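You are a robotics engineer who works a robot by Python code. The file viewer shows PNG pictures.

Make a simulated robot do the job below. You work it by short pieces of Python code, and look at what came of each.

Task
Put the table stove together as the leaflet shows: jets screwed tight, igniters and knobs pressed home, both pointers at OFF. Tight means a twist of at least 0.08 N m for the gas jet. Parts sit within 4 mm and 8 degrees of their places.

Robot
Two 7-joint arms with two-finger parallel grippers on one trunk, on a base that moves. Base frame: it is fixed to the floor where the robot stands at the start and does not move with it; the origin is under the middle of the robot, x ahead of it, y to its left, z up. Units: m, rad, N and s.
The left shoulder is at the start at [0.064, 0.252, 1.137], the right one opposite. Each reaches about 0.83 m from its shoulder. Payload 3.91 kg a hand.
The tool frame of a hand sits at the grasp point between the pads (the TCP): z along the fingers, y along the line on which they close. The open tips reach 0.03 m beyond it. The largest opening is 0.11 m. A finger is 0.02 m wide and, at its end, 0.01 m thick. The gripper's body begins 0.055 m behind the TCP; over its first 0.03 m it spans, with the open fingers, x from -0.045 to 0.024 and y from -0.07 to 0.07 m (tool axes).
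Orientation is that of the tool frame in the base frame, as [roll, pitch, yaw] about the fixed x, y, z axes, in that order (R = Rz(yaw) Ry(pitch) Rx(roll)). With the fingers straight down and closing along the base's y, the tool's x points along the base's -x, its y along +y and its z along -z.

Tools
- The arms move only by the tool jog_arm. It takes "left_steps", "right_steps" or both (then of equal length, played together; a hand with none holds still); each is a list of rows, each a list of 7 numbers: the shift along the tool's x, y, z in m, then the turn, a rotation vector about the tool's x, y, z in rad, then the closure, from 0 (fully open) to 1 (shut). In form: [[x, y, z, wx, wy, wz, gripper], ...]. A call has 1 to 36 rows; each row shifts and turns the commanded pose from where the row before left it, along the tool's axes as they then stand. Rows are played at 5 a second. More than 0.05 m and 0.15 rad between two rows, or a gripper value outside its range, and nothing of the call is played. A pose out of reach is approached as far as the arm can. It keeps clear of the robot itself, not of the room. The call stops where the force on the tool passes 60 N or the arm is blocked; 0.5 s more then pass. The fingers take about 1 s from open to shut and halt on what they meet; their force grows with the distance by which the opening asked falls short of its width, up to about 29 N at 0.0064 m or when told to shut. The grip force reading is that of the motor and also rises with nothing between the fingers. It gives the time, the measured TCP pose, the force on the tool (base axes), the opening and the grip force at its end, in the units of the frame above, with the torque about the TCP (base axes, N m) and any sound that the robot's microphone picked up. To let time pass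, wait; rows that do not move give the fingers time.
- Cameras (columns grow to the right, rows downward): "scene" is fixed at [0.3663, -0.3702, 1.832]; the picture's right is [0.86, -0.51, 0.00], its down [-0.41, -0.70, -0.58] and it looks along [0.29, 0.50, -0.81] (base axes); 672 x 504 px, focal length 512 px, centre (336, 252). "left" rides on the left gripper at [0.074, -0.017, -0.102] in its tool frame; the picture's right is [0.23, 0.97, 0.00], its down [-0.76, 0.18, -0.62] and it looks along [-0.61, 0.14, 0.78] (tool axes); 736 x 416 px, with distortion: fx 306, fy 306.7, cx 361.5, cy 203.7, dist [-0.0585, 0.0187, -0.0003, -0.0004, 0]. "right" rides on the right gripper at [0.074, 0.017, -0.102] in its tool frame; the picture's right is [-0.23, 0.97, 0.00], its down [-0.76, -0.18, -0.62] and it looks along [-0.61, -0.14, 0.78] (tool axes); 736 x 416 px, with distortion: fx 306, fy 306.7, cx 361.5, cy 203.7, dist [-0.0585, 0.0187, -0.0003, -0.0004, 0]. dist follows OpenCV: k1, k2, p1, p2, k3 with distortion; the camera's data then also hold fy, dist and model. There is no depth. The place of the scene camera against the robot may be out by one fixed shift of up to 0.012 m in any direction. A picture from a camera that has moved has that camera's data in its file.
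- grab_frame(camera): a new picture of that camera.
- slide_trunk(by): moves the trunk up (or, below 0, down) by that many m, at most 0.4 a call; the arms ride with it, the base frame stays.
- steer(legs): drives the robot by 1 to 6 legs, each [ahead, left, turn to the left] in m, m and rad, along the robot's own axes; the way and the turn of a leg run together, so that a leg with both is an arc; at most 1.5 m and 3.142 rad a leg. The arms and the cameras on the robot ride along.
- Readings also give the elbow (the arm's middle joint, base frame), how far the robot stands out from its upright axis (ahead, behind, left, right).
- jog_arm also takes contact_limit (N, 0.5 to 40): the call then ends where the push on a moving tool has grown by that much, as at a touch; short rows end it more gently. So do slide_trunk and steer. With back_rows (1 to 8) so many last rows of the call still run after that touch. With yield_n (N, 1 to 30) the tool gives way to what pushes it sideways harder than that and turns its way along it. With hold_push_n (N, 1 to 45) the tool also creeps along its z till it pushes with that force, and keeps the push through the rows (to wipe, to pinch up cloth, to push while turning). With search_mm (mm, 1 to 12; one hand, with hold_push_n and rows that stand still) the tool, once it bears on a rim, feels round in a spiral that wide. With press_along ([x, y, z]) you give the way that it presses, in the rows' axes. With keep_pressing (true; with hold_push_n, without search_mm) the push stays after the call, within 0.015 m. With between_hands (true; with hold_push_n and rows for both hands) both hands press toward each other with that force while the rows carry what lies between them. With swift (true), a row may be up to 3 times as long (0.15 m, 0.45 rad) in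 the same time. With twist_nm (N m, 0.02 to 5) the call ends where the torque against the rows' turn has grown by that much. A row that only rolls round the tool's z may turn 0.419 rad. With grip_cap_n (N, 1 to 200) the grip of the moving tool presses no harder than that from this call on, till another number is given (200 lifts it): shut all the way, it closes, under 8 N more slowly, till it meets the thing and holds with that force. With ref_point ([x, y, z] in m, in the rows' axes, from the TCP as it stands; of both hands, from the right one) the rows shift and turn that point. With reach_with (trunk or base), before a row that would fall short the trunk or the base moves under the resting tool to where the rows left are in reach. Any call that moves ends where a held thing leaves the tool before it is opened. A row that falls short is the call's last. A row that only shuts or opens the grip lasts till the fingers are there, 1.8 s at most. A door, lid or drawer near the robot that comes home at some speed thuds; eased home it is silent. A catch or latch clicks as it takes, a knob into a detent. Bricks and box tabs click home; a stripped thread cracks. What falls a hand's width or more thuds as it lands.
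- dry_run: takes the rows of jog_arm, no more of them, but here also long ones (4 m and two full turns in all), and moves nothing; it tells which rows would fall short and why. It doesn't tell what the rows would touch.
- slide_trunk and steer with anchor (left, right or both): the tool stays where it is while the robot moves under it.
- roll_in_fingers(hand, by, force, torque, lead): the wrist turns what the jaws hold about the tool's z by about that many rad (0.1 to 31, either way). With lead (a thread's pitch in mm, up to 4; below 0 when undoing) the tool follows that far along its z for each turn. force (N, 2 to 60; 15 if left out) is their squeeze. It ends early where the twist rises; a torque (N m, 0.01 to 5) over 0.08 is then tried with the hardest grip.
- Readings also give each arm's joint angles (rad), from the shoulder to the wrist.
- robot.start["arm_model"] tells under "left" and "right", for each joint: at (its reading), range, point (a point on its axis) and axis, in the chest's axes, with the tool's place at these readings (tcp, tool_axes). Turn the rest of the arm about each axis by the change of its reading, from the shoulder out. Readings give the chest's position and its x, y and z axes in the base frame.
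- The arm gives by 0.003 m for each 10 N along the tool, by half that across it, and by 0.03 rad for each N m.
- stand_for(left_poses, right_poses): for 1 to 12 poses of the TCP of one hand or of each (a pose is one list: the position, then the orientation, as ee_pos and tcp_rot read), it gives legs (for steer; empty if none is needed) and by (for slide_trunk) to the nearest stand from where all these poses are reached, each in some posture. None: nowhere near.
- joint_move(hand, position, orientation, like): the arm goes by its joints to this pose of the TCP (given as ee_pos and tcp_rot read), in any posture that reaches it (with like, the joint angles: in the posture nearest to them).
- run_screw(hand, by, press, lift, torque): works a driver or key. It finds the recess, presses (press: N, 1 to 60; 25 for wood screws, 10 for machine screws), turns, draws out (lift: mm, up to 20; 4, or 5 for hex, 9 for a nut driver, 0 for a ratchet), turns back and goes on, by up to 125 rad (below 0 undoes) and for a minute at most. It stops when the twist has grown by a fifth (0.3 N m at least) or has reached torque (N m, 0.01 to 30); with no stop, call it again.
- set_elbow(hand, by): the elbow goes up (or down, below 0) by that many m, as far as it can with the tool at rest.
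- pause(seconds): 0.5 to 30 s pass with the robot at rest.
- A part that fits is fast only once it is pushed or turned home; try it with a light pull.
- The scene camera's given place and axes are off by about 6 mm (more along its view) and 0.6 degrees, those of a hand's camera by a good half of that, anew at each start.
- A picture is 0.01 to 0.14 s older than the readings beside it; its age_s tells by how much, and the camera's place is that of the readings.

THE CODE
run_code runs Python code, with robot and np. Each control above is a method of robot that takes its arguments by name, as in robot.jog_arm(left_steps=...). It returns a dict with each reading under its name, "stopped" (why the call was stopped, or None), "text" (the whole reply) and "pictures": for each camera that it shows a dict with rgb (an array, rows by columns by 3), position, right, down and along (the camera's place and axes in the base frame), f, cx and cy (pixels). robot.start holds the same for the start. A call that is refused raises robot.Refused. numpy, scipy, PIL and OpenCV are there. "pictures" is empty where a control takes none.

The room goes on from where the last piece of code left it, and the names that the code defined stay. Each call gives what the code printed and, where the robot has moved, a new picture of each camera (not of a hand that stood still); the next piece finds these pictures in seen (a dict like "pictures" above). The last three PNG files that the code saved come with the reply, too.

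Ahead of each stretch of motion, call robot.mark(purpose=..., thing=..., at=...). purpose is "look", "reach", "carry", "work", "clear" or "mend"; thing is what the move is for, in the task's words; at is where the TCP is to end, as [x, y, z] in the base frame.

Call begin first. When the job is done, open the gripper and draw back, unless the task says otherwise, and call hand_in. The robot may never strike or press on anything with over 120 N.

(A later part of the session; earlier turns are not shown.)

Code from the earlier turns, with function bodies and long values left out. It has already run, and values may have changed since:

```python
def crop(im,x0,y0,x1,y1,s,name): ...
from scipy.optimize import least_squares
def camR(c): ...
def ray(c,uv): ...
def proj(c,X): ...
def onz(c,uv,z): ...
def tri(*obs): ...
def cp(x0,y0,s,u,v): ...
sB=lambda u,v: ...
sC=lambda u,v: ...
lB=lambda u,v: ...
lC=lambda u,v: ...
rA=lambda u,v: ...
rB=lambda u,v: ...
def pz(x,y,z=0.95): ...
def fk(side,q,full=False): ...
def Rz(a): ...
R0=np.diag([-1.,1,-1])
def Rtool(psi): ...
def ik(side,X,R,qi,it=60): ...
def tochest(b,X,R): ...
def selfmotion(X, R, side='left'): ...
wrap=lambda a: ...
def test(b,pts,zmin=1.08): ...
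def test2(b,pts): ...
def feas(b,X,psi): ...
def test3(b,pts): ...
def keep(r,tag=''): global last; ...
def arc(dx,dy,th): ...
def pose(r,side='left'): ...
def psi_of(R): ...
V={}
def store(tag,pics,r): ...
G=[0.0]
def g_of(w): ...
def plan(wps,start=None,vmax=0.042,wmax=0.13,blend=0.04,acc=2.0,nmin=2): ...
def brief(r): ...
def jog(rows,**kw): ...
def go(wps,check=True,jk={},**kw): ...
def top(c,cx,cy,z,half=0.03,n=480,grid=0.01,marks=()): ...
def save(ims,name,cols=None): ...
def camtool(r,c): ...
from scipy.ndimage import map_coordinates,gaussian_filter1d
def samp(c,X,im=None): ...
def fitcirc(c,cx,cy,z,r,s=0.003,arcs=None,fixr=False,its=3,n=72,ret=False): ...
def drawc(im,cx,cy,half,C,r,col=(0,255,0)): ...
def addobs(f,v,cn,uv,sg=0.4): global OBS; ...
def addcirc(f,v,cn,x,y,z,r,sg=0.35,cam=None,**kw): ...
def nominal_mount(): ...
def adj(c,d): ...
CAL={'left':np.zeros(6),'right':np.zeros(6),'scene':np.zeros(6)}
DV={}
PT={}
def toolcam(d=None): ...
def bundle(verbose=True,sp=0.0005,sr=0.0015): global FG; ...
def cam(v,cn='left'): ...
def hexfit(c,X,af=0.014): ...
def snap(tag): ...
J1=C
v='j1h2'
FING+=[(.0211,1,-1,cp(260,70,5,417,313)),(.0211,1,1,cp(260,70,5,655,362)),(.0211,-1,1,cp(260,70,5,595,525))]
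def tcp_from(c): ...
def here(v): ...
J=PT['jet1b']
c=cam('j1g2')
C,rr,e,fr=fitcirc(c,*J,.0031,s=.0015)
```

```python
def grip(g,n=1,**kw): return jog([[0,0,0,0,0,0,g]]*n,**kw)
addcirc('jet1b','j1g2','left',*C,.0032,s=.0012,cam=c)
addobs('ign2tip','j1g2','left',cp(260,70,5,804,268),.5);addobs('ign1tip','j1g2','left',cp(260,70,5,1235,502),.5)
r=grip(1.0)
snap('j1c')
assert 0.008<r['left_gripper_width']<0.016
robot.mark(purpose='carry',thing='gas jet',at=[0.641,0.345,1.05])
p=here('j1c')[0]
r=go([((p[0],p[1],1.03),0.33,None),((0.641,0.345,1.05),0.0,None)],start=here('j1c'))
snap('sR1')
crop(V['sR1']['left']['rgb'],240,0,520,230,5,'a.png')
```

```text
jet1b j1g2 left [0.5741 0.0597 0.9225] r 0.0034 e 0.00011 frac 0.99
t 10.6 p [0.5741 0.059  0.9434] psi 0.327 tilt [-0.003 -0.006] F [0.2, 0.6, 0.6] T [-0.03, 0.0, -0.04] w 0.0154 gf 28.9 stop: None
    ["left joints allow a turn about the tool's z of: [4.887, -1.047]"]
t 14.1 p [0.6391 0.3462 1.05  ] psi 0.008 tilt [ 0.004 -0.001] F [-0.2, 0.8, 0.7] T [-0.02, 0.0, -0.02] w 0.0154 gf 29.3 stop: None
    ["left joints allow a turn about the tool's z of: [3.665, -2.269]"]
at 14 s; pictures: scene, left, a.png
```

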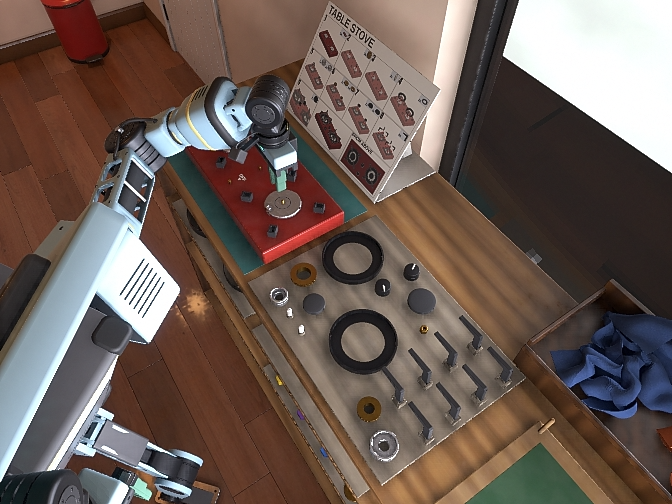

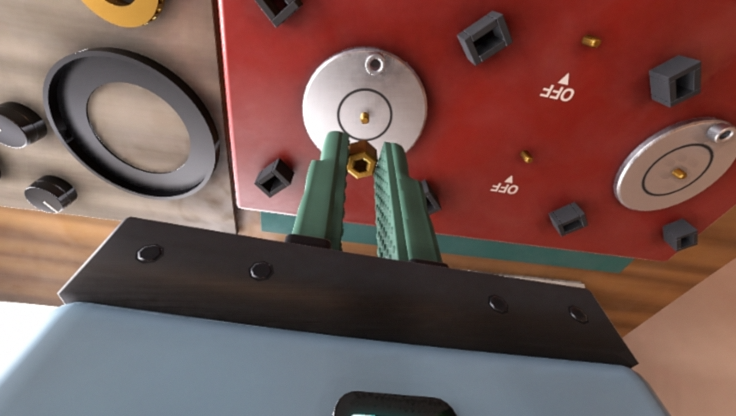

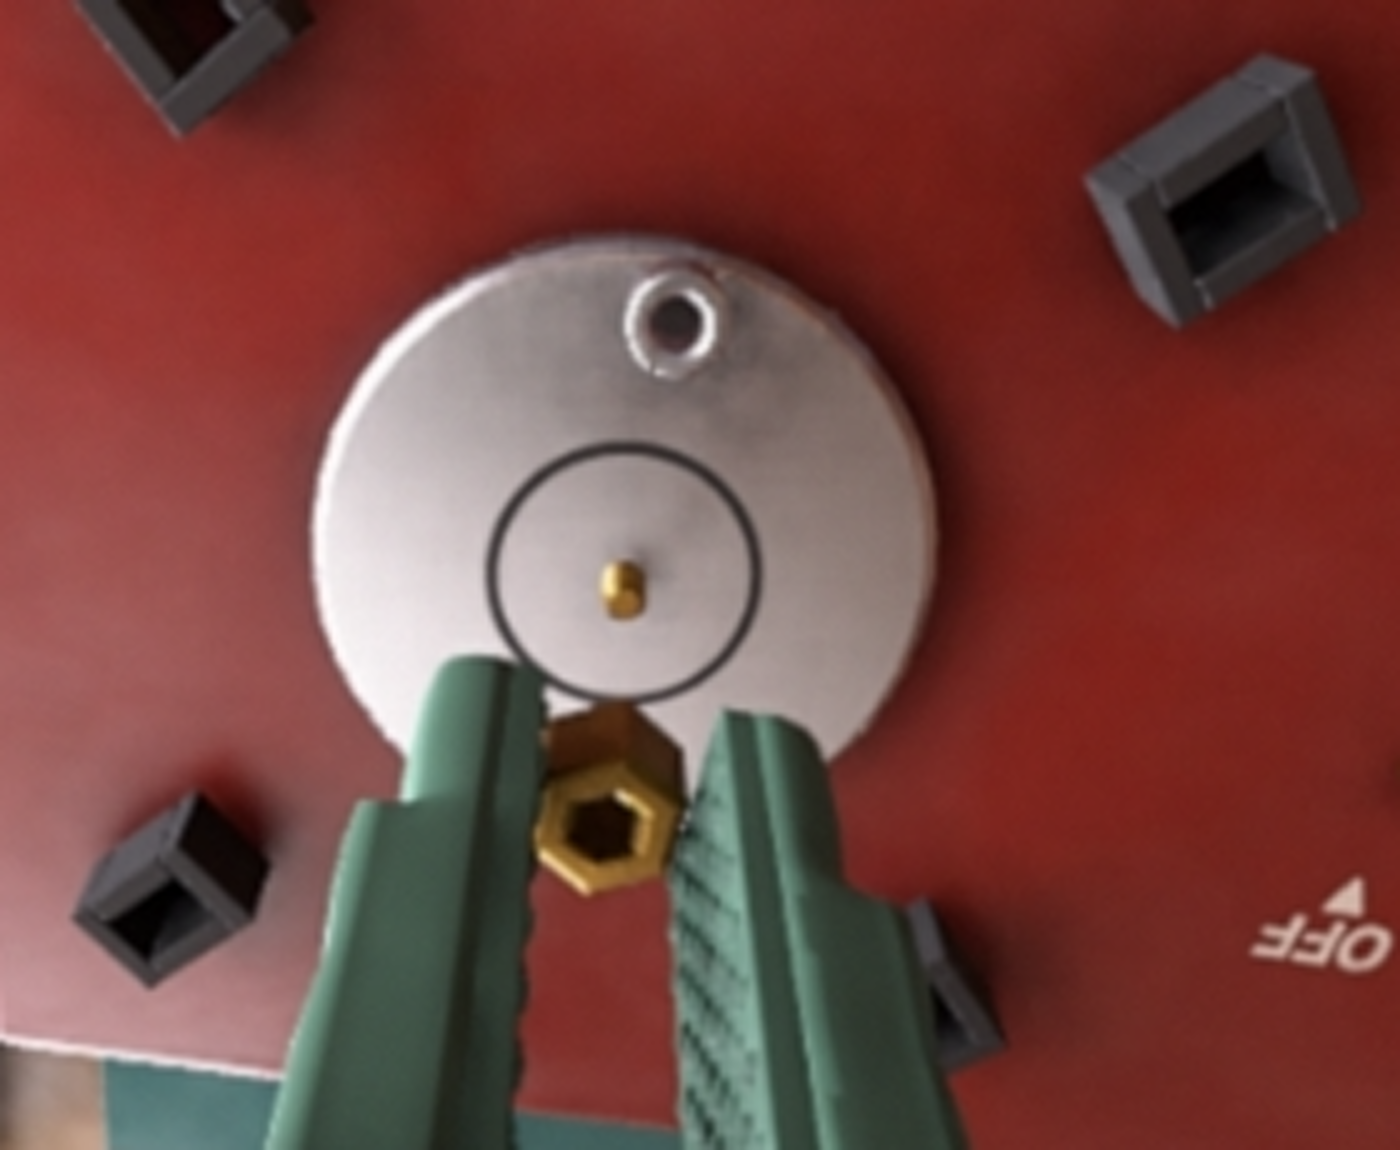

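```python
def intool(v):
    """camera in a hand frame: x ahead (-tool x), y = tool y, z up, origin at TCP"""
    c=dict(toolcam());c['rgb']=V[v]['left']['rgb']
    for k in ['position','right','down','along']: c[k]=R0@np.array(c[k])
    return c
ct=intool('sR1');print(fitcirc(ct,0,0,-0.0207,.0032,s=.0015))
print(fitcirc(intool('j1g2'),0,0,-0.0207,.0032,s=.0015))
save([top(ct,0,0,-.0207,.015,500,.005),top(intool('j1g2'),0,0,-.0207,.015,500,.005)],'a.png')
v='sR1';c=cam(v)
def fitline(c,cx,cy,z,r,s=0.003,arcs=None,its=3):
    th=np.linspace(0,2*np.pi,72,endpoint=False)
    if arcs is not None: th=np.concatenate([np.radians(np.linspace(a,b,max(4,int((b-a)/5)))) for a,b in arcs])
    for it in range(its):
        t=np.linspace(-s,s,61)
        X=np.stack([cx+(r+t[None])*np.cos(th)[:,None],cy+(r+t[None])*np.sin(th)[:,None],np.full((len(th),61),z)],-1)
        I=gaussian_filter1d(samp(c,X).sum(2),3,axis=1);k=np.argmin(I,1);ok=(k>2)&(k<58);E=X[np.arange(len(th)),k][ok][:,:2]
        f=lambda p:np.hypot(E[:,0]-p[0],E[:,1]-p[1])-p[2]
        so=least_squares(f,[cx,cy,r],loss='cauchy',f_scale=0.0002);cx,cy,r=so.x;s=max(.0015,s*.6)
    e=f(so.x);return np.array([cx,cy,z]),float(r),float(np.median(np.abs(e))),float(np.mean(np.abs(e)<0.0005)*ok.mean())
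def addline(f,v,cn,x,y,z,r,sg=.3,**kw):
    c=cam(v,cn);C,rr,e,fr=fitline(c,x,y,z,r,**kw);print(f,v,cn,C,'r %.4f e %.5f frac %.2f'%(rr,e,fr))
    if fr>0.35: addobs(f,v,cn,proj(c,C),sg)
    return C,rr
for vv,cn in [('sR1','left'),('start','left'),('start','scene'),('start','right')]: addline('seatR',vv,cn,*PT['seatR'],.017)
addline('seatL',v,'left',*onz(c,(678,170),.9603),.023);addline('seatL','start','scene',*onz(cam('start','scene'),sB(261,221)[1],.9603),.023)
addcirc('ringA',v,'left',*PT['ringA'],.043,s=.003,cam=c)
addobs('studR',v,'left',cp(240,0,5,623,602),.4)
bundle()
save(top(cam(v),.64,.48,.96,.25,1400,.05),'b.png')
crop(c['rgb'],480,20,736,260,5,'c.png')
```

```text
(array([ 0.0009, -0.0007, -0.0207]), 0.0033336795603648027, 0.00013012620736686494, 0.8472222222222222)
(array([ 0.0005, -0.0001, -0.0207]), 0.0033964477264203236, 0.00010594138018588822, 0.9722222222222222)
seatR sR1 left [0.6445 0.3488 0.9603] r 0.0175 e 0.00001 frac 0.93
seatR start left [0.6415 0.3465 0.9603] r 0.0174 e 0.00010 frac 1.00
seatR start scene [0.6425 0.3464 0.9603] r 0.0176 e 0.00022 frac 0.79
seatR start right [0.6414 0.3453 0.9603] r 0.0174 e 0.00010 frac 0.89
seatL sR1 left [0.6291 0.5945 0.9603] r 0.0230 e 0.00004 frac 1.00
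seatL start scene [0.6267 0.5946 0.9603] r 0.0232 e 0.00022 frac 0.82
ringA sR1 left [0.7207 0.1675 0.913 ] r 0.0425 e 0.00013 frac 0.94
finger res [[0.4, -0.1], [-0.3, 0.1], [0.8, 0.2], [0.1, -0.1], [-0.6, 0.8], [0.0, 0.1], [0.1, -0.8], [0.6, 0.0], [-0.8, -0.4], [0.1, -0.3], [-0.1, -0.1], [-0.8, 0.1], [0.8, 0.4]]
cost 23.559714221473943 n 213 123
{'left': array([ 0.0006,  0.0011, -0.0004, -0.0027, -0.0042,  0.0007]), 'right': array([ 0.0028, -0.0001,  0.0017,  0.0023, -0.0006, -0.0008]), 'scene': array([ 0.0003, -0.0002,  0.0031, -0.0029, -0.0015, -0.0037])} [0.0096 0.0299 0.0009]
sd left [0.0003 0.0007 0.0009 0.0021 0.0021 0.0015] cam in tool [ 0.0731 -0.0166 -0.1022]
baseL [ 0.5599 -0.2019  0.9266] [0.001  0.0012 0.0018]
baseS [0.5353 0.1555 0.9271] [0.0005 0.0005 0.0012]
capS [0.5887 0.1039 0.9237] [0.0012 0.0007 0.0017]
crownL [0.6046 0.1773 0.9241] [0.0006 0.0006 0.0012]
crownS [ 0.5714 -0.1355  0.9238] [0.0008 0.0007 0.0015]
ign1tip [0.5369 0.1096 0.9354] [0.0005 0.0006 0.0013]
ign2tip [0.5393 0.0644 0.9361] [0.0005 0.0004 0.0013]
jet1 [0.5258 0.015  0.9203] [0.0006 0.0004 0.0015]
jet1b [0.5743 0.0596 0.922 ] [0.0007 0.0004 0.0014]
ringA [0.7205 0.1661 0.9118] [0.0009 0.0006 0.0014]
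ringB [ 0.6342 -0.014   0.911 ] [0.0009 0.0005 0.0015]
seatL [0.6302 0.5991 0.9561] [0.0032 0.0129 0.0097]
seatR [0.6449 0.3483 0.9573] [0.0009 0.0006 0.0017]
trayFL [0.8328 0.2454 0.9053] [0.0025 0.0013 0.0029]
trayNL [0.4953 0.2253 0.9083] [0.0006 0.0008 0.0014]
trayNR [ 0.5251 -0.2523  0.9063] [0.001  0.0014 0.0018]
('j1g', 'left') [-0.0002  0.     -0.0001  0.0002 -0.0003  0.0004]
('j1g2', 'left') [-0.0001 -0.     -0.      0.0001 -0.0002  0.0007]
('j1h', 'left') [ 0.0002 -0.0001 -0.0001  0.0001  0.0009  0.0006]
('j1h2', 'left') [ 0.0001  0.0003  0.001  -0.0002 -0.0003 -0.0009]
('sR1', 'left') [-0.0003 -0.0005 -0.0002  0.001  -0.0007 -0.0002]
('st1', 'left') [-0.0002  0.0002  0.     -0.0009 -0.0005 -0.0002]
('st1', 'right') [ 0.0001 -0.     -0.0001  0.0001  0.0004 -0.    ]
('start', 'left') [ 0.0002  0.0002 -0.0004 -0.0007  0.0004  0.0002]
('start', 'right') [ 0.      0.      0.0001  0.0001 -0.0005 -0.    ]
at 14 s; pictures: a.png, b.png, c.png
```

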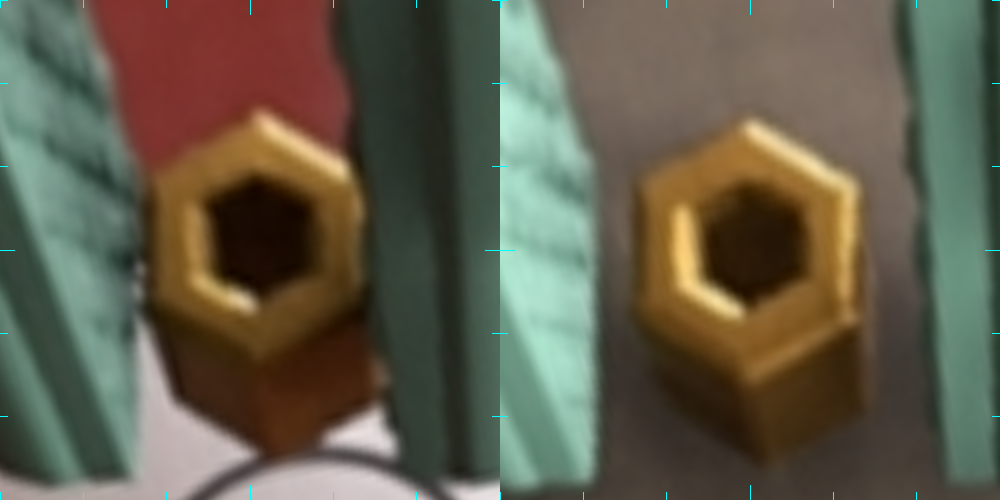

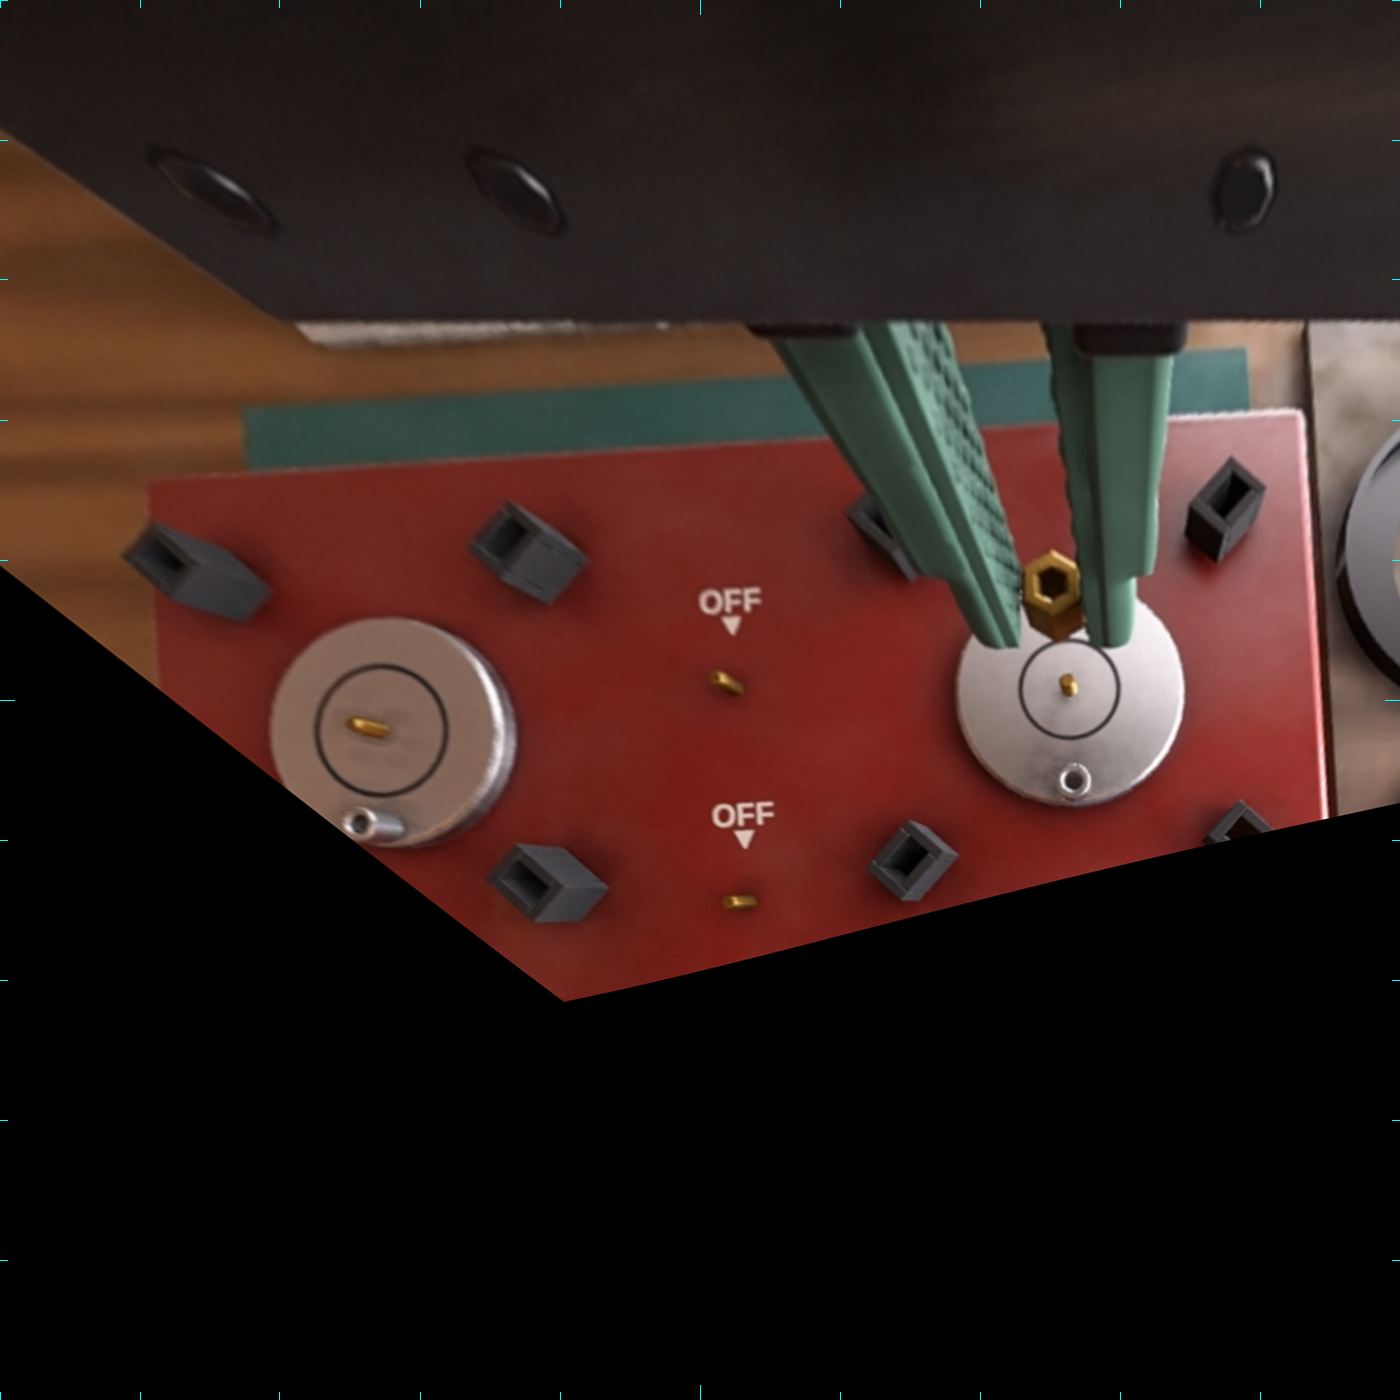

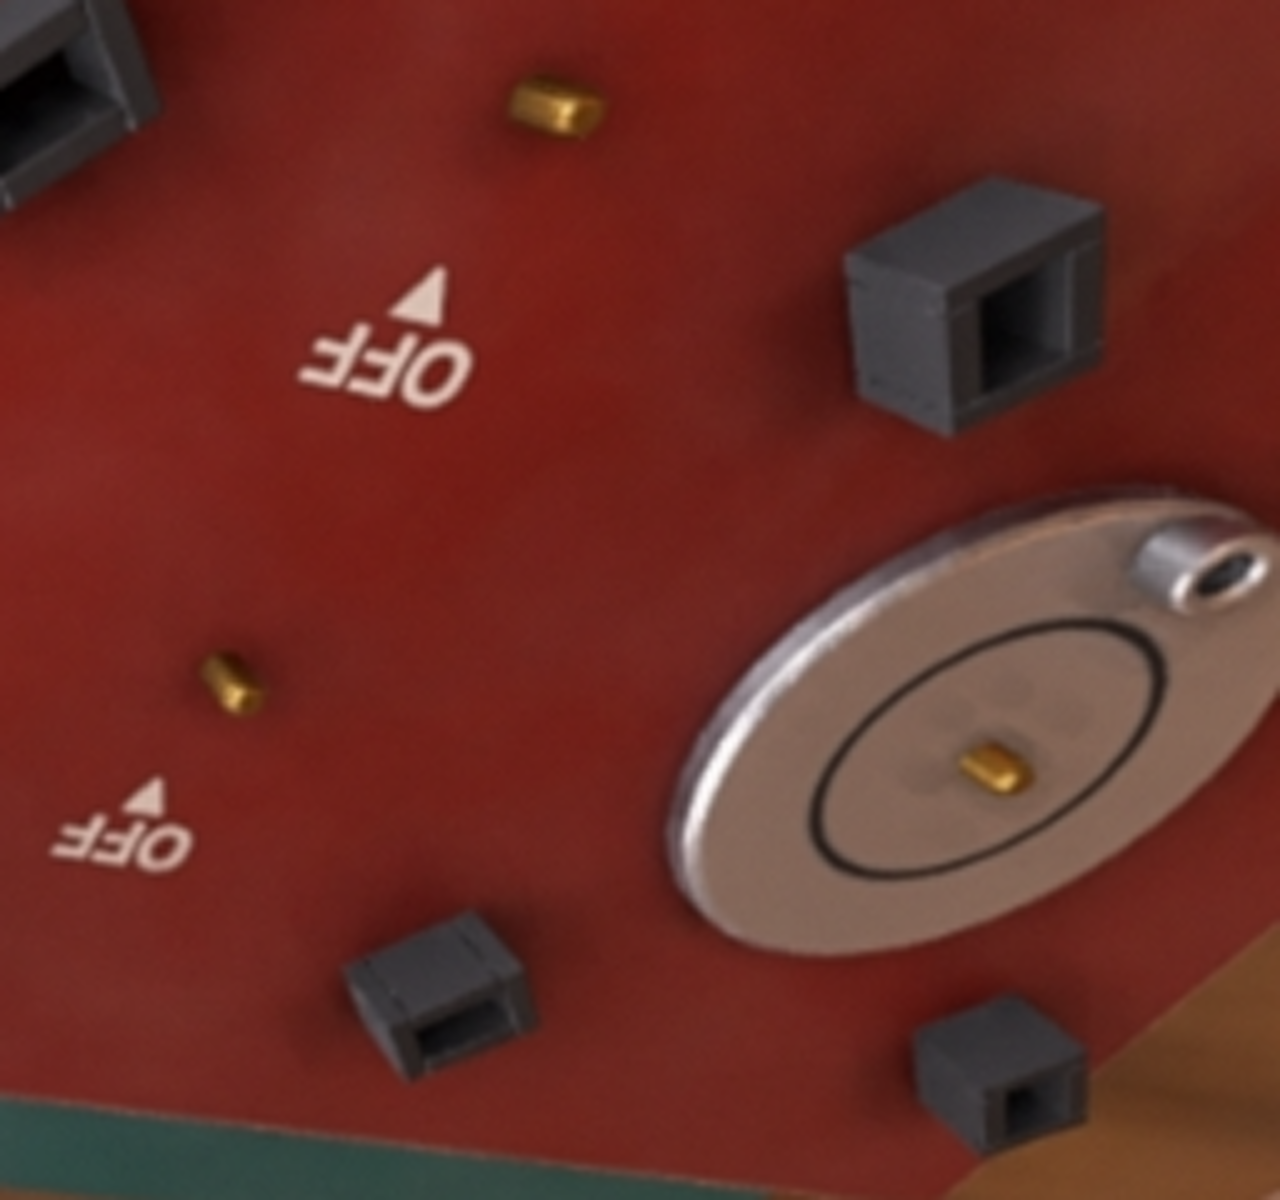

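```python
off=np.array([0.0008,-0.0005,0])
psi=1.2
T=PT['seatR']-Rz(psi)@off
robot.mark(purpose='carry',thing='gas jet',at=[T[0],T[1],1.006])
r=go([((T[0],T[1],1.006),psi,None)],start=here('sR1'))
v='sR2';snap(v);c=cam(v)
crop(c['rgb'],240,30,520,230,5,'a.png')
print(here(v)[0])
addline('seatR',v,'left',*PT['seatR'],.0175,arcs=[(np.degrees(psi)+125,np.degrees(psi)+235)])
print(fitcirc(intool(v),0,0,-0.0207,.0032,s=.0015))
```

```text
t 16.8 p [0.646  0.3475 1.0055] psi 1.195 tilt [-0.001  0.003] F [0.1, 0.6, 0.0] T [0.01, 0.04, 0.0] w 0.0154 gf 28.7 stop: None
    ["left joints allow a turn about the tool's z of: [4.712, -1.047]"]
[0.6455 0.347  1.0053]
seatR sR2 left [0.6453 0.3477 0.9573] r 0.0176 e 0.00004 frac 1.00
(array([-0.    , -0.0011, -0.0207]), 0.002938419915473995, 0.00016143281044140255, 0.9583333333333334)
at 17 s; pictures: scene, left, a.png
```

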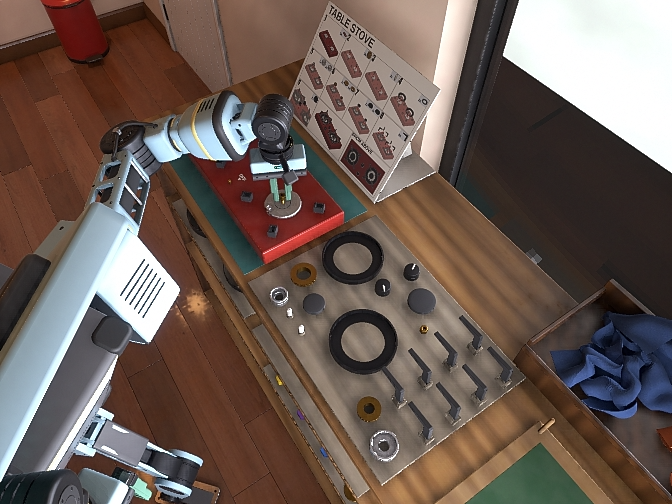

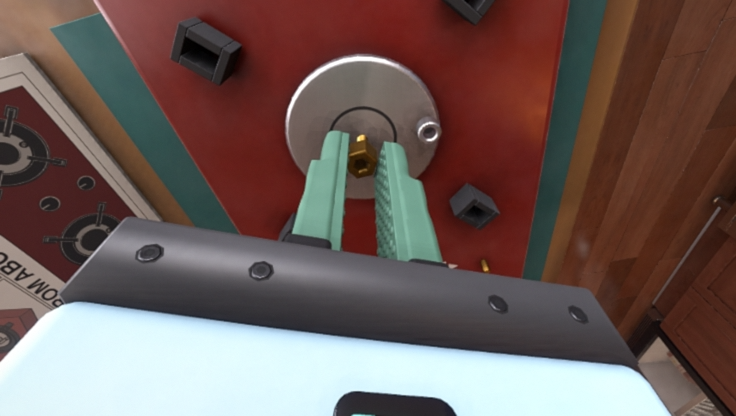

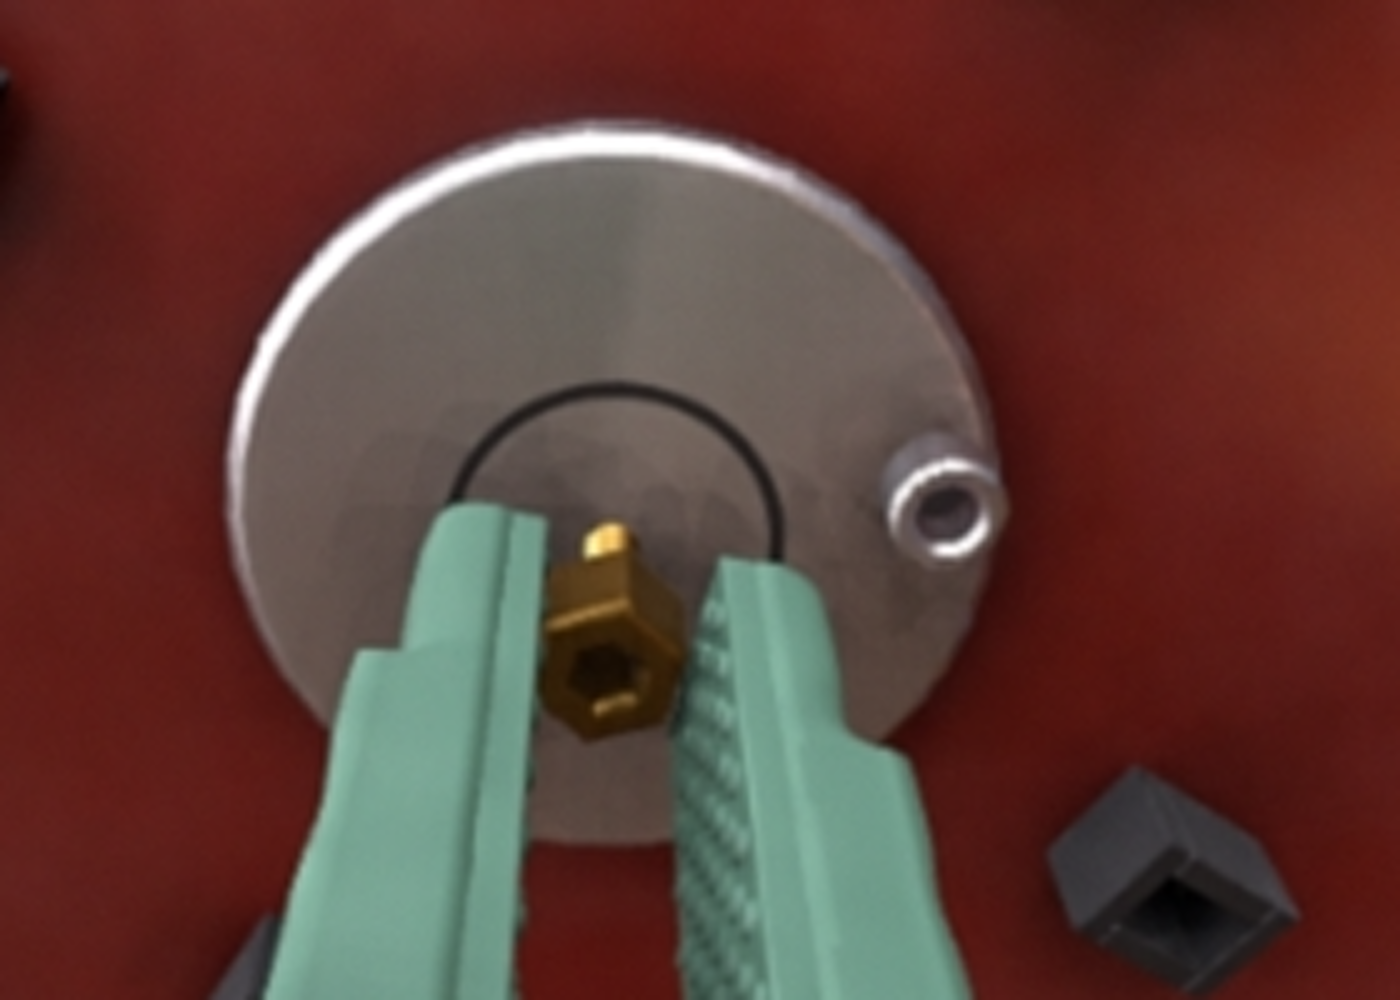

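```python
addobs('ignR','sR2','left',cp(240,30,5,944,510),.35);addobs('ignR','sR1','left',cp(240,0,5,672,323),.35);addobs('ignR','start','left',lC(316,432)[1],.5)
bundle(False);print(PT['seatR'],PT['ignR'],CAL['left'],DV[('sR2','left')])
c=cam('sR2');p,R=here('sR2');print(p,psi_of(R))
def handxy(v,X): p,R=here(v);return R0@R.T@(np.array(X)-p)
C=fitline(c,*PT['seatR'],.0175,arcs=[(194,304)])[0];print(handxy('sR2',C),handxy('sR2',PT['seatR']))
ct=intool('sR2')
save([top(ct,0,0,-.0207,.015,500,.005),top(ct,0,0,-.032,.015,500,.005),top(ct,0,0,PT['seatR'][2]-p[2],.015,500,.005)],'a.png')
crop(c['rgb'],0,40,170,370,4,'b.png')
```

```text
[0.6453 0.3482 0.9568] [0.6107 0.3458 0.9631] [ 0.0006  0.0011 -0.0003 -0.0028 -0.0043  0.0008] [ 0.0001  0.0001 -0.     -0.0002  0.0002 -0.0001]
[0.6454 0.3471 1.0054] 1.1960182949659448
[ 0.001   0.0003 -0.0485] [ 0.0011  0.0003 -0.0485]
at 17 s; pictures: a.png, b.png
```

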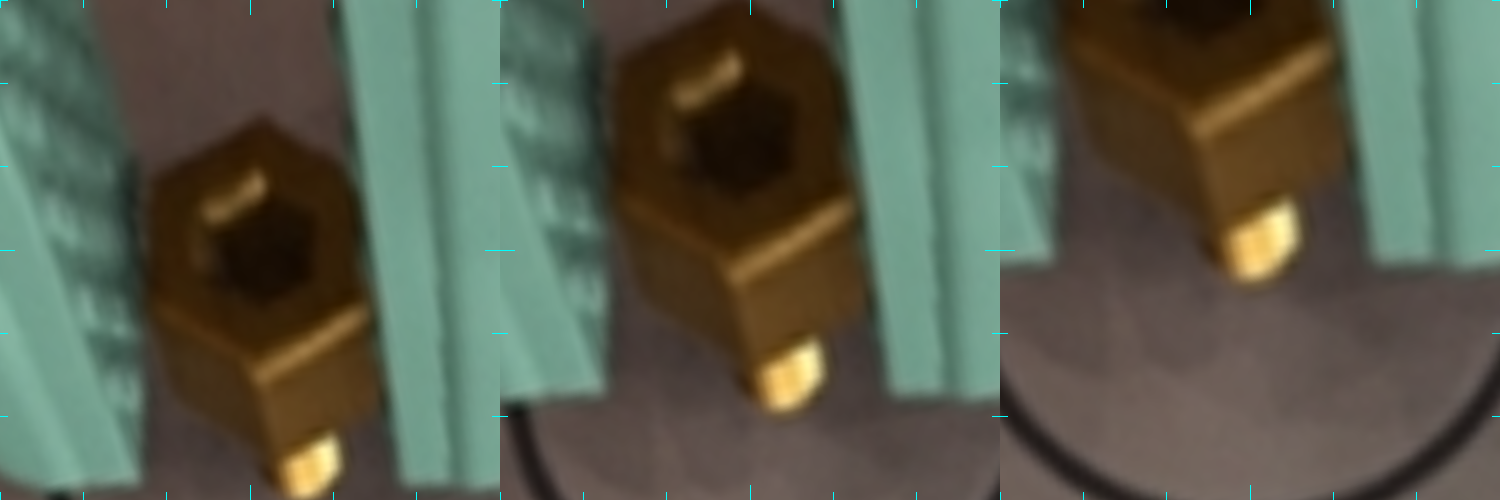

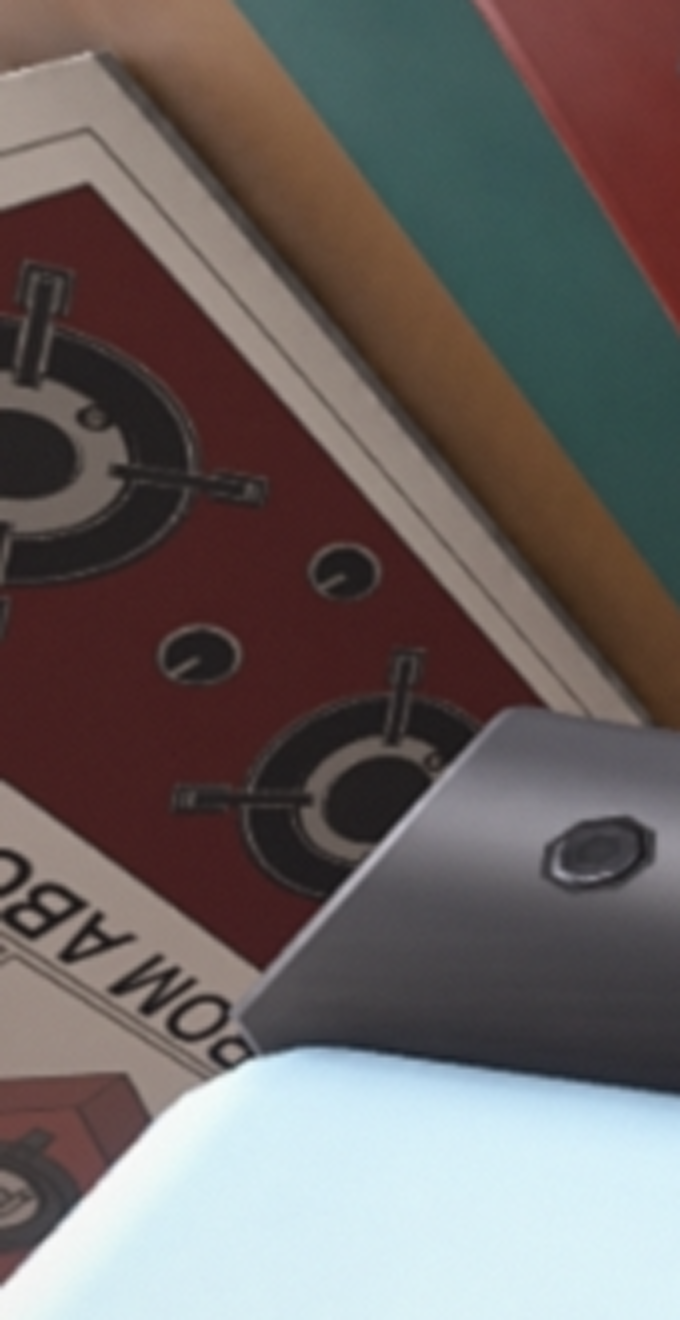

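```python
def hrow(dx=0,dy=0,dz=0,dpsi=0,g=None):
    """a row in the hand frame: dx ahead, dy left, dz up, dpsi counter-clockwise from above"""
    return [float(-dx),float(dy),float(-dz),0,0,float(-dpsi),G[0] if g is None else g]
robot.mark(purpose='carry',thing='gas jet',at=[0.645,0.348,0.995])
r=jog([hrow(.0006,.0007,-.004)]+[hrow(dz=-.0015)]*8,contact_limit=3)
v='sR3';snap(v);print(here(v)[0]);crop(V[v]['left']['rgb'],280,90,460,210,6,'a.png')
```

```text
t 18.4 p [0.6443 0.349  0.9981] psi 1.195 tilt [-0.001  0.003] F [1.2, -0.6, 0.1] T [0.02, 0.02, 0.01] w 0.0154 gf 29.4 stop: stopped in row 5 (left hand): the force on the tool changed by as much as was asked; the commanded pose now lies on the row's line, as far along as the tool got
    ["left joints allow a turn about the tool's z of: [4.712, -1.047]", "stopped in row 5 (left hand): the force on the tool changed by as much as was asked; the commanded pose now lies on the row's line, as far along as the tool got"]
[0.6443 0.3488 0.9997]
at 18 s; pictures: scene, left, a.png
```

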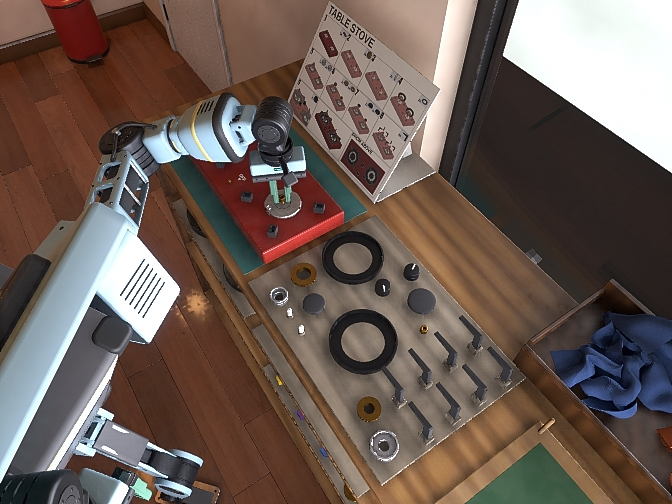

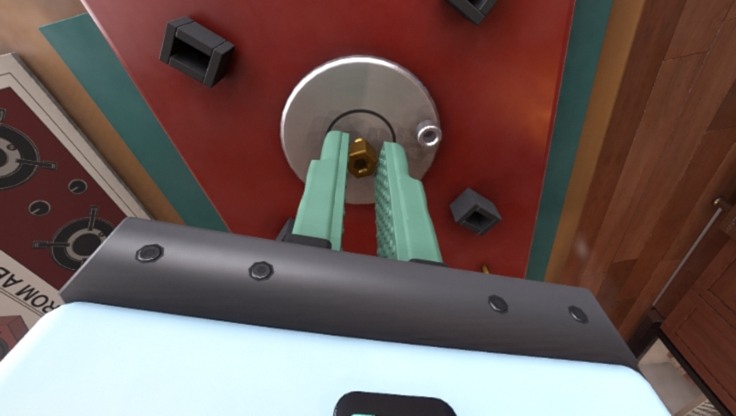

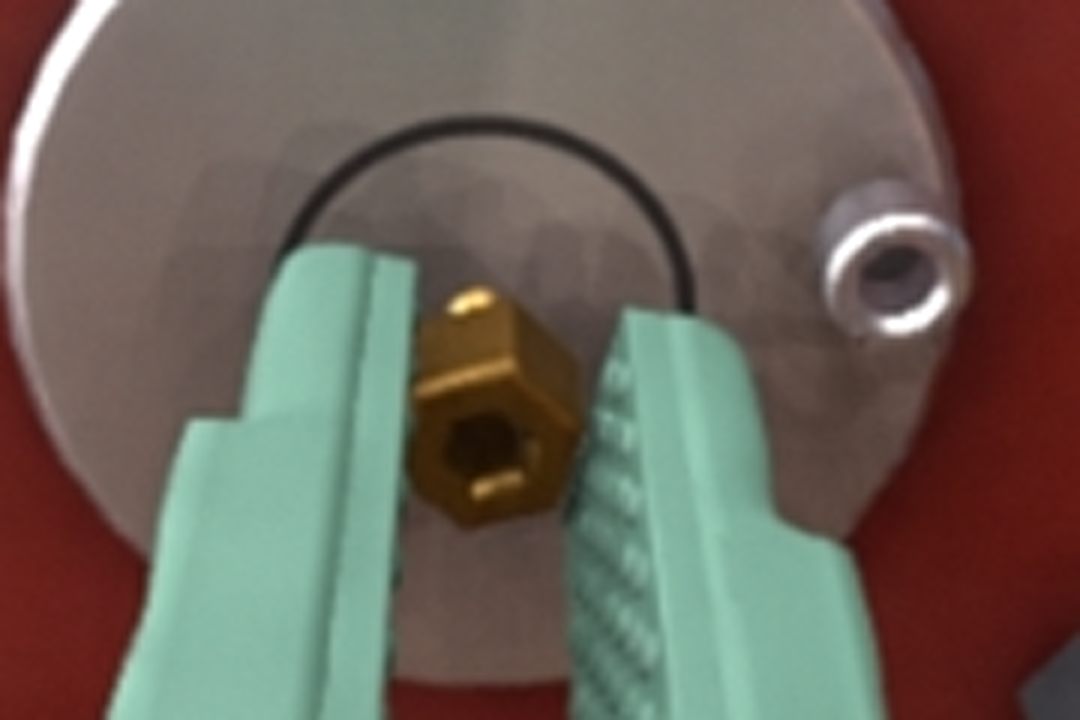

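```python
c=cam('sR3');C=fitline(c,*PT['seatR'],.0175,arcs=[(194,304)]);print(C,handxy('sR3',C[0]))
ct=intool('sR3');p=here('sR3')[0]
save([top(ct,0,0,-.0207,.015,500,.005),top(ct,0,0,PT['seatR'][2]-p[2],.015,500,.005)],'a.png')
```

```text
(array([0.6453, 0.3492, 0.9568]), 0.017848810007009223, 4.675100663018711e-06, 1.0) [ 0.0009 -0.0009 -0.0428]
at 18 s; pictures: a.png
```

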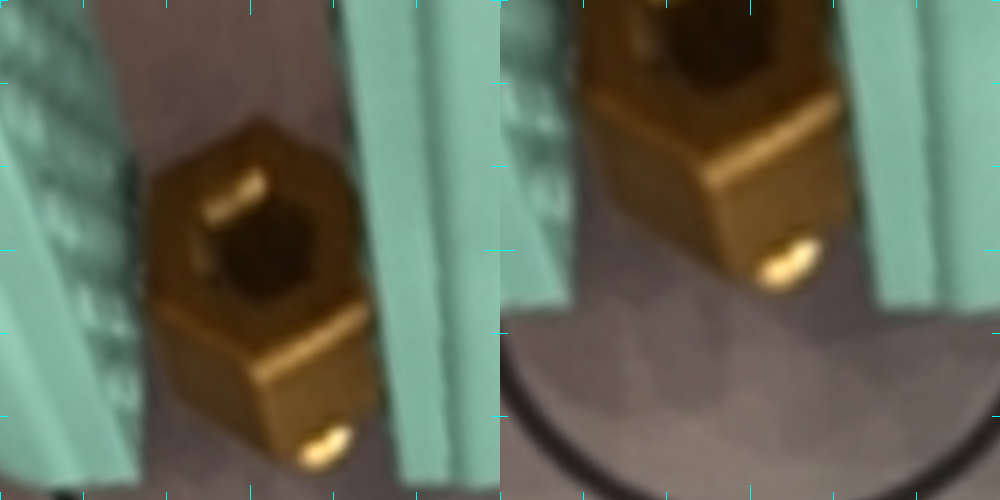

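```python
robot.mark(purpose='work',thing='gas jet',at=[0.645,0.348,0.995])
r=jog([hrow(0,-.0003)]+[hrow()]*3+[hrow(dpsi=-0.15)]+[hrow(dpsi=-0.3)]*13+[hrow(dpsi=-0.15)],hold_push_n=5,twist_nm=0.15)
v='sR4';snap(v);print(here(v)[0]);crop(V[v]['left']['rgb'],280,90,460,210,6,'a.png')
```

```text
t 22.6 p [0.6463 0.3498 0.9949] psi -3.004 tilt [-0.002 -0.005] F [5.8, 1.2, 5.2] T [0.13, -0.13, 0.01] w 0.015 gf 28.8 stop: None
    ["left joints allow a turn about the tool's z of: [0.524, -5.236]"]
[0.6476 0.3494 0.9947]
at 23 s; pictures: scene, left, a.png
```

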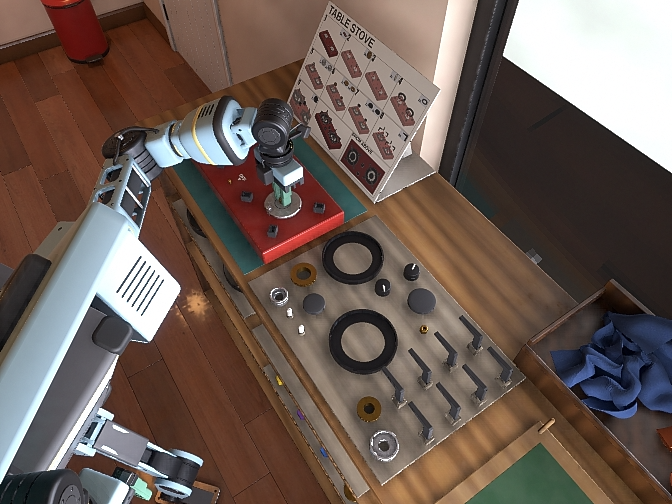

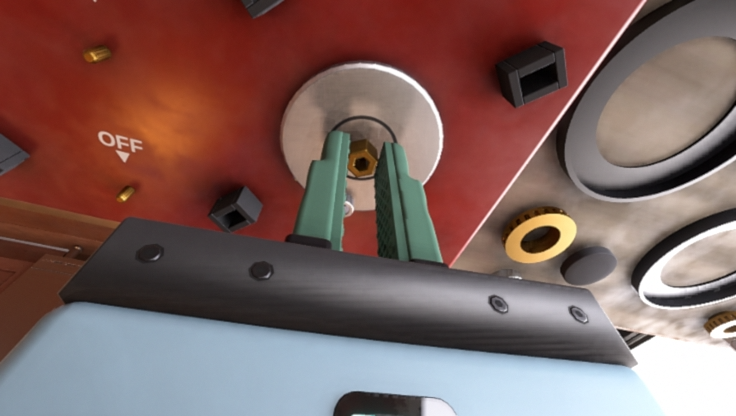

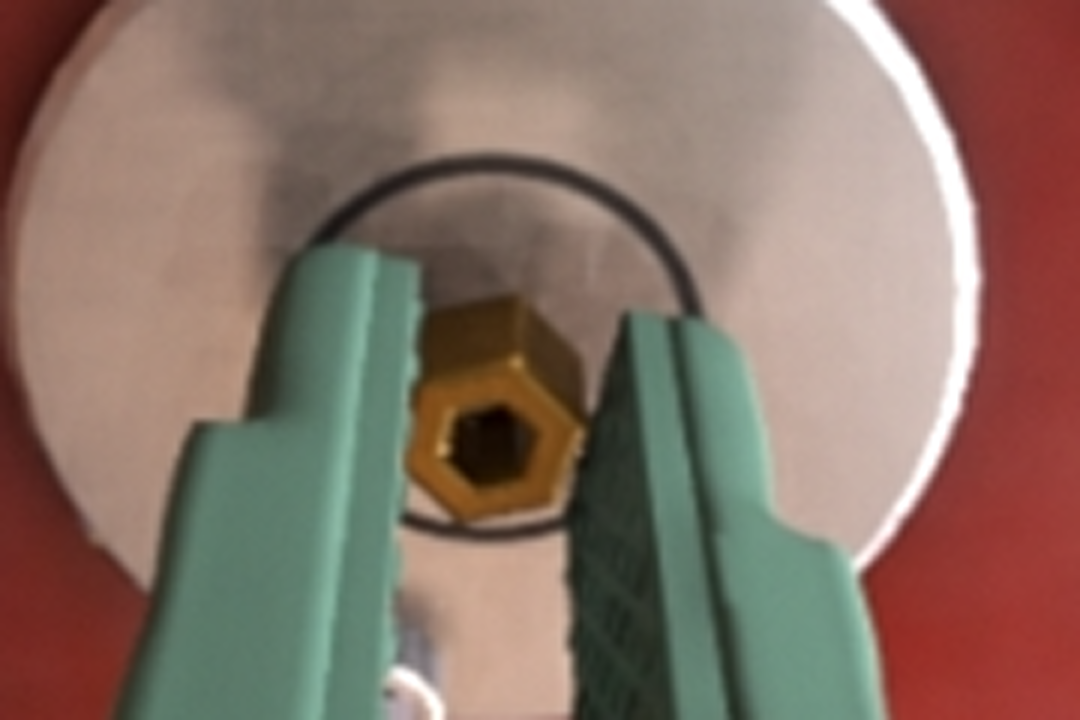

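```python
v='sR4';c=cam(v)
addline('seatR',v,'left',*PT['seatR'],.0175,arcs=[(-172+125,-172+235),(-172-15,-172+15)])
addcirc('crownL',v,'left',*PT['crownL'],.0157,cam=c);addcirc('ringA',v,'left',*PT['ringA'],.043,cam=c)
bundle();print(here(v)[0],handxy(v,PT['seatR']))
print(fitcirc(intool(v),0,0,-0.0207,.0032,s=.0015))
```

```text
seatR sR4 left [0.6461 0.349  0.9568] r 0.0177 e 0.00004 frac 1.00
crownL sR4 left [0.6061 0.1778 0.924 ] r 0.0153 e 0.00015 frac 0.93
ringA sR4 left [0.7217 0.1668 0.9117] r 0.0425 e 0.00015 frac 0.78
finger res [[0.4, -0.1], [-0.3, 0.1], [0.8, 0.2], [-0.1, -0.1], [-0.8, 0.8], [0.1, 0.1], [0.2, -0.8], [0.6, 0.0], [-0.9, -0.5], [0.0, -0.3], [-0.1, -0.1], [-0.9, 0.1], [0.8, 0.4]]
cost 24.967412499696255 n 239 138
{'left': array([ 0.0006,  0.0011,  0.0001, -0.0028, -0.0048,  0.0011]), 'right': array([ 0.0029, -0.    ,  0.0019,  0.0025, -0.0011, -0.0011]), 'scene': array([ 0.0004, -0.0002,  0.003 , -0.0031, -0.0012, -0.0035])} [0.0096 0.0299 0.0008]
sd left [0.0003 0.0006 0.0009 0.0019 0.0016 0.0013] cam in tool [ 0.073  -0.0165 -0.1019]
baseL [ 0.5602 -0.2022  0.9262] [0.0009 0.0011 0.0016]
baseS [0.5358 0.1555 0.9266] [0.0004 0.0004 0.0011]
capS [0.5892 0.1038 0.9233] [0.0012 0.0007 0.0016]
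crownL [0.6052 0.1773 0.9236] [0.0004 0.0004 0.0011]
crownS [ 0.5718 -0.1358  0.9233] [0.0007 0.0006 0.0014]
ign1tip [0.5373 0.1095 0.9351] [0.0004 0.0005 0.0012]
ign2tip [0.5397 0.0643 0.9357] [0.0005 0.0004 0.0013]
ignR [0.611  0.3461 0.9628] [0.0004 0.0004 0.0012]
jet1 [0.5262 0.0149 0.9197] [0.0006 0.0004 0.0014]
jet1b [0.5746 0.0594 0.9217] [0.0006 0.0004 0.0014]
ringA [0.7211 0.166  0.9111] [0.0004 0.0005 0.0011]
ringB [ 0.6346 -0.0142  0.9104] [0.0007 0.0004 0.0014]
seatL [0.6303 0.5971 0.9575] [0.0029 0.0115 0.0087]
seatR [0.6456 0.3486 0.9564] [0.0003 0.0003 0.0011]
trayFL [0.8336 0.2454 0.9046] [0.0023 0.0012 0.0028]
trayNL [0.4958 0.2254 0.9077] [0.0004 0.0007 0.0013]
trayNR [ 0.5253 -0.2526  0.9058] [0.0009 0.0013 0.0017]
('j1g', 'left') [-0.0001 -0.     -0.0001  0.0003 -0.0003  0.0004]
('j1g2', 'left') [-0.0002 -0.0001 -0.      0.0002 -0.0004  0.0007]
('j1h', 'left') [ 0.0002 -0.0001 -0.      0.0001  0.0011  0.0006]
('j1h2', 'left') [-0.      0.0002  0.0011 -0.0001 -0.0005 -0.0009]
('sR1', 'left') [-0.0001 -0.0004 -0.0001  0.0009 -0.0004 -0.0001]
('sR2', 'left') [-0.      0.0001 -0.     -0.0002  0.     -0.0001]
('sR4', 'left') [ 0.0002  0.0002  0.0002 -0.0003 -0.0001  0.0004]
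('st1', 'left') [-0.0001  0.0002  0.     -0.0009 -0.0001 -0.0002]
('st1', 'right') [ 0.0001  0.     -0.0001 -0.      0.0005  0.0001]
('start', 'left') [ 0.0004  0.0002 -0.0004 -0.0007  0.0008 -0.0001]
('start', 'right') [ 0.     -0.      0.0001  0.0002 -0.0005 -0.0001]
[0.6474 0.3491 0.9948] [ 0.0021  0.0001 -0.0384]
(array([-0.0002, -0.0002, -0.0207]), 0.003399606289064927, 0.00014010989277532266, 1.0)
at 23 s; pictures: none, as the robot has not moved
```

```python
gO=g_of(0.025)
r=jog([hrow(-0.001,0,0,0,gO),hrow(0,0,0,0,gO),hrow(0,0,0,0.2,gO)]+[hrow(0,0,0,0.4,gO)]*9+[hrow(0,0,0,0.2,gO)])
v='sR5';snap(v);c=cam(v);p,R=here(v);print(p,psi_of(R));a=np.degrees(psi_of(R))
C,_=addline('seatR',v,'left',*PT['seatR'],.0175,arcs=[(a+125,a+235),(a-15,a+15)]);print(handxy(v,C))
print(fitcirc(c,*PT['seatR'][:2],.970,.0032,s=.0015))
crop(V[v]['left']['rgb'],280,90,460,210,6,'a.png')
```

```text
t 25.5 p [0.6459 0.3493 0.9922] psi 0.995 tilt [0.    0.002] F [0.2, 0.6, 0.0] T [0.0, -0.02, -0.03] w 0.0254 gf 0.1 stop: None
    ["left joints allow a turn about the tool's z of: [4.538, -1.222]"]
[0.6448 0.3481 0.9926] 0.9951748537432562
seatR sR5 left [0.6444 0.3486 0.9564] r 0.0177 e 0.00001 frac 1.00
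[ 0.0002  0.0006 -0.0362]
(array([0.6447, 0.3485, 0.97  ]), 0.002939327719972829, 0.00014002188747920118, 0.9722222222222222)
at 26 s; pictures: scene, left, a.png
```

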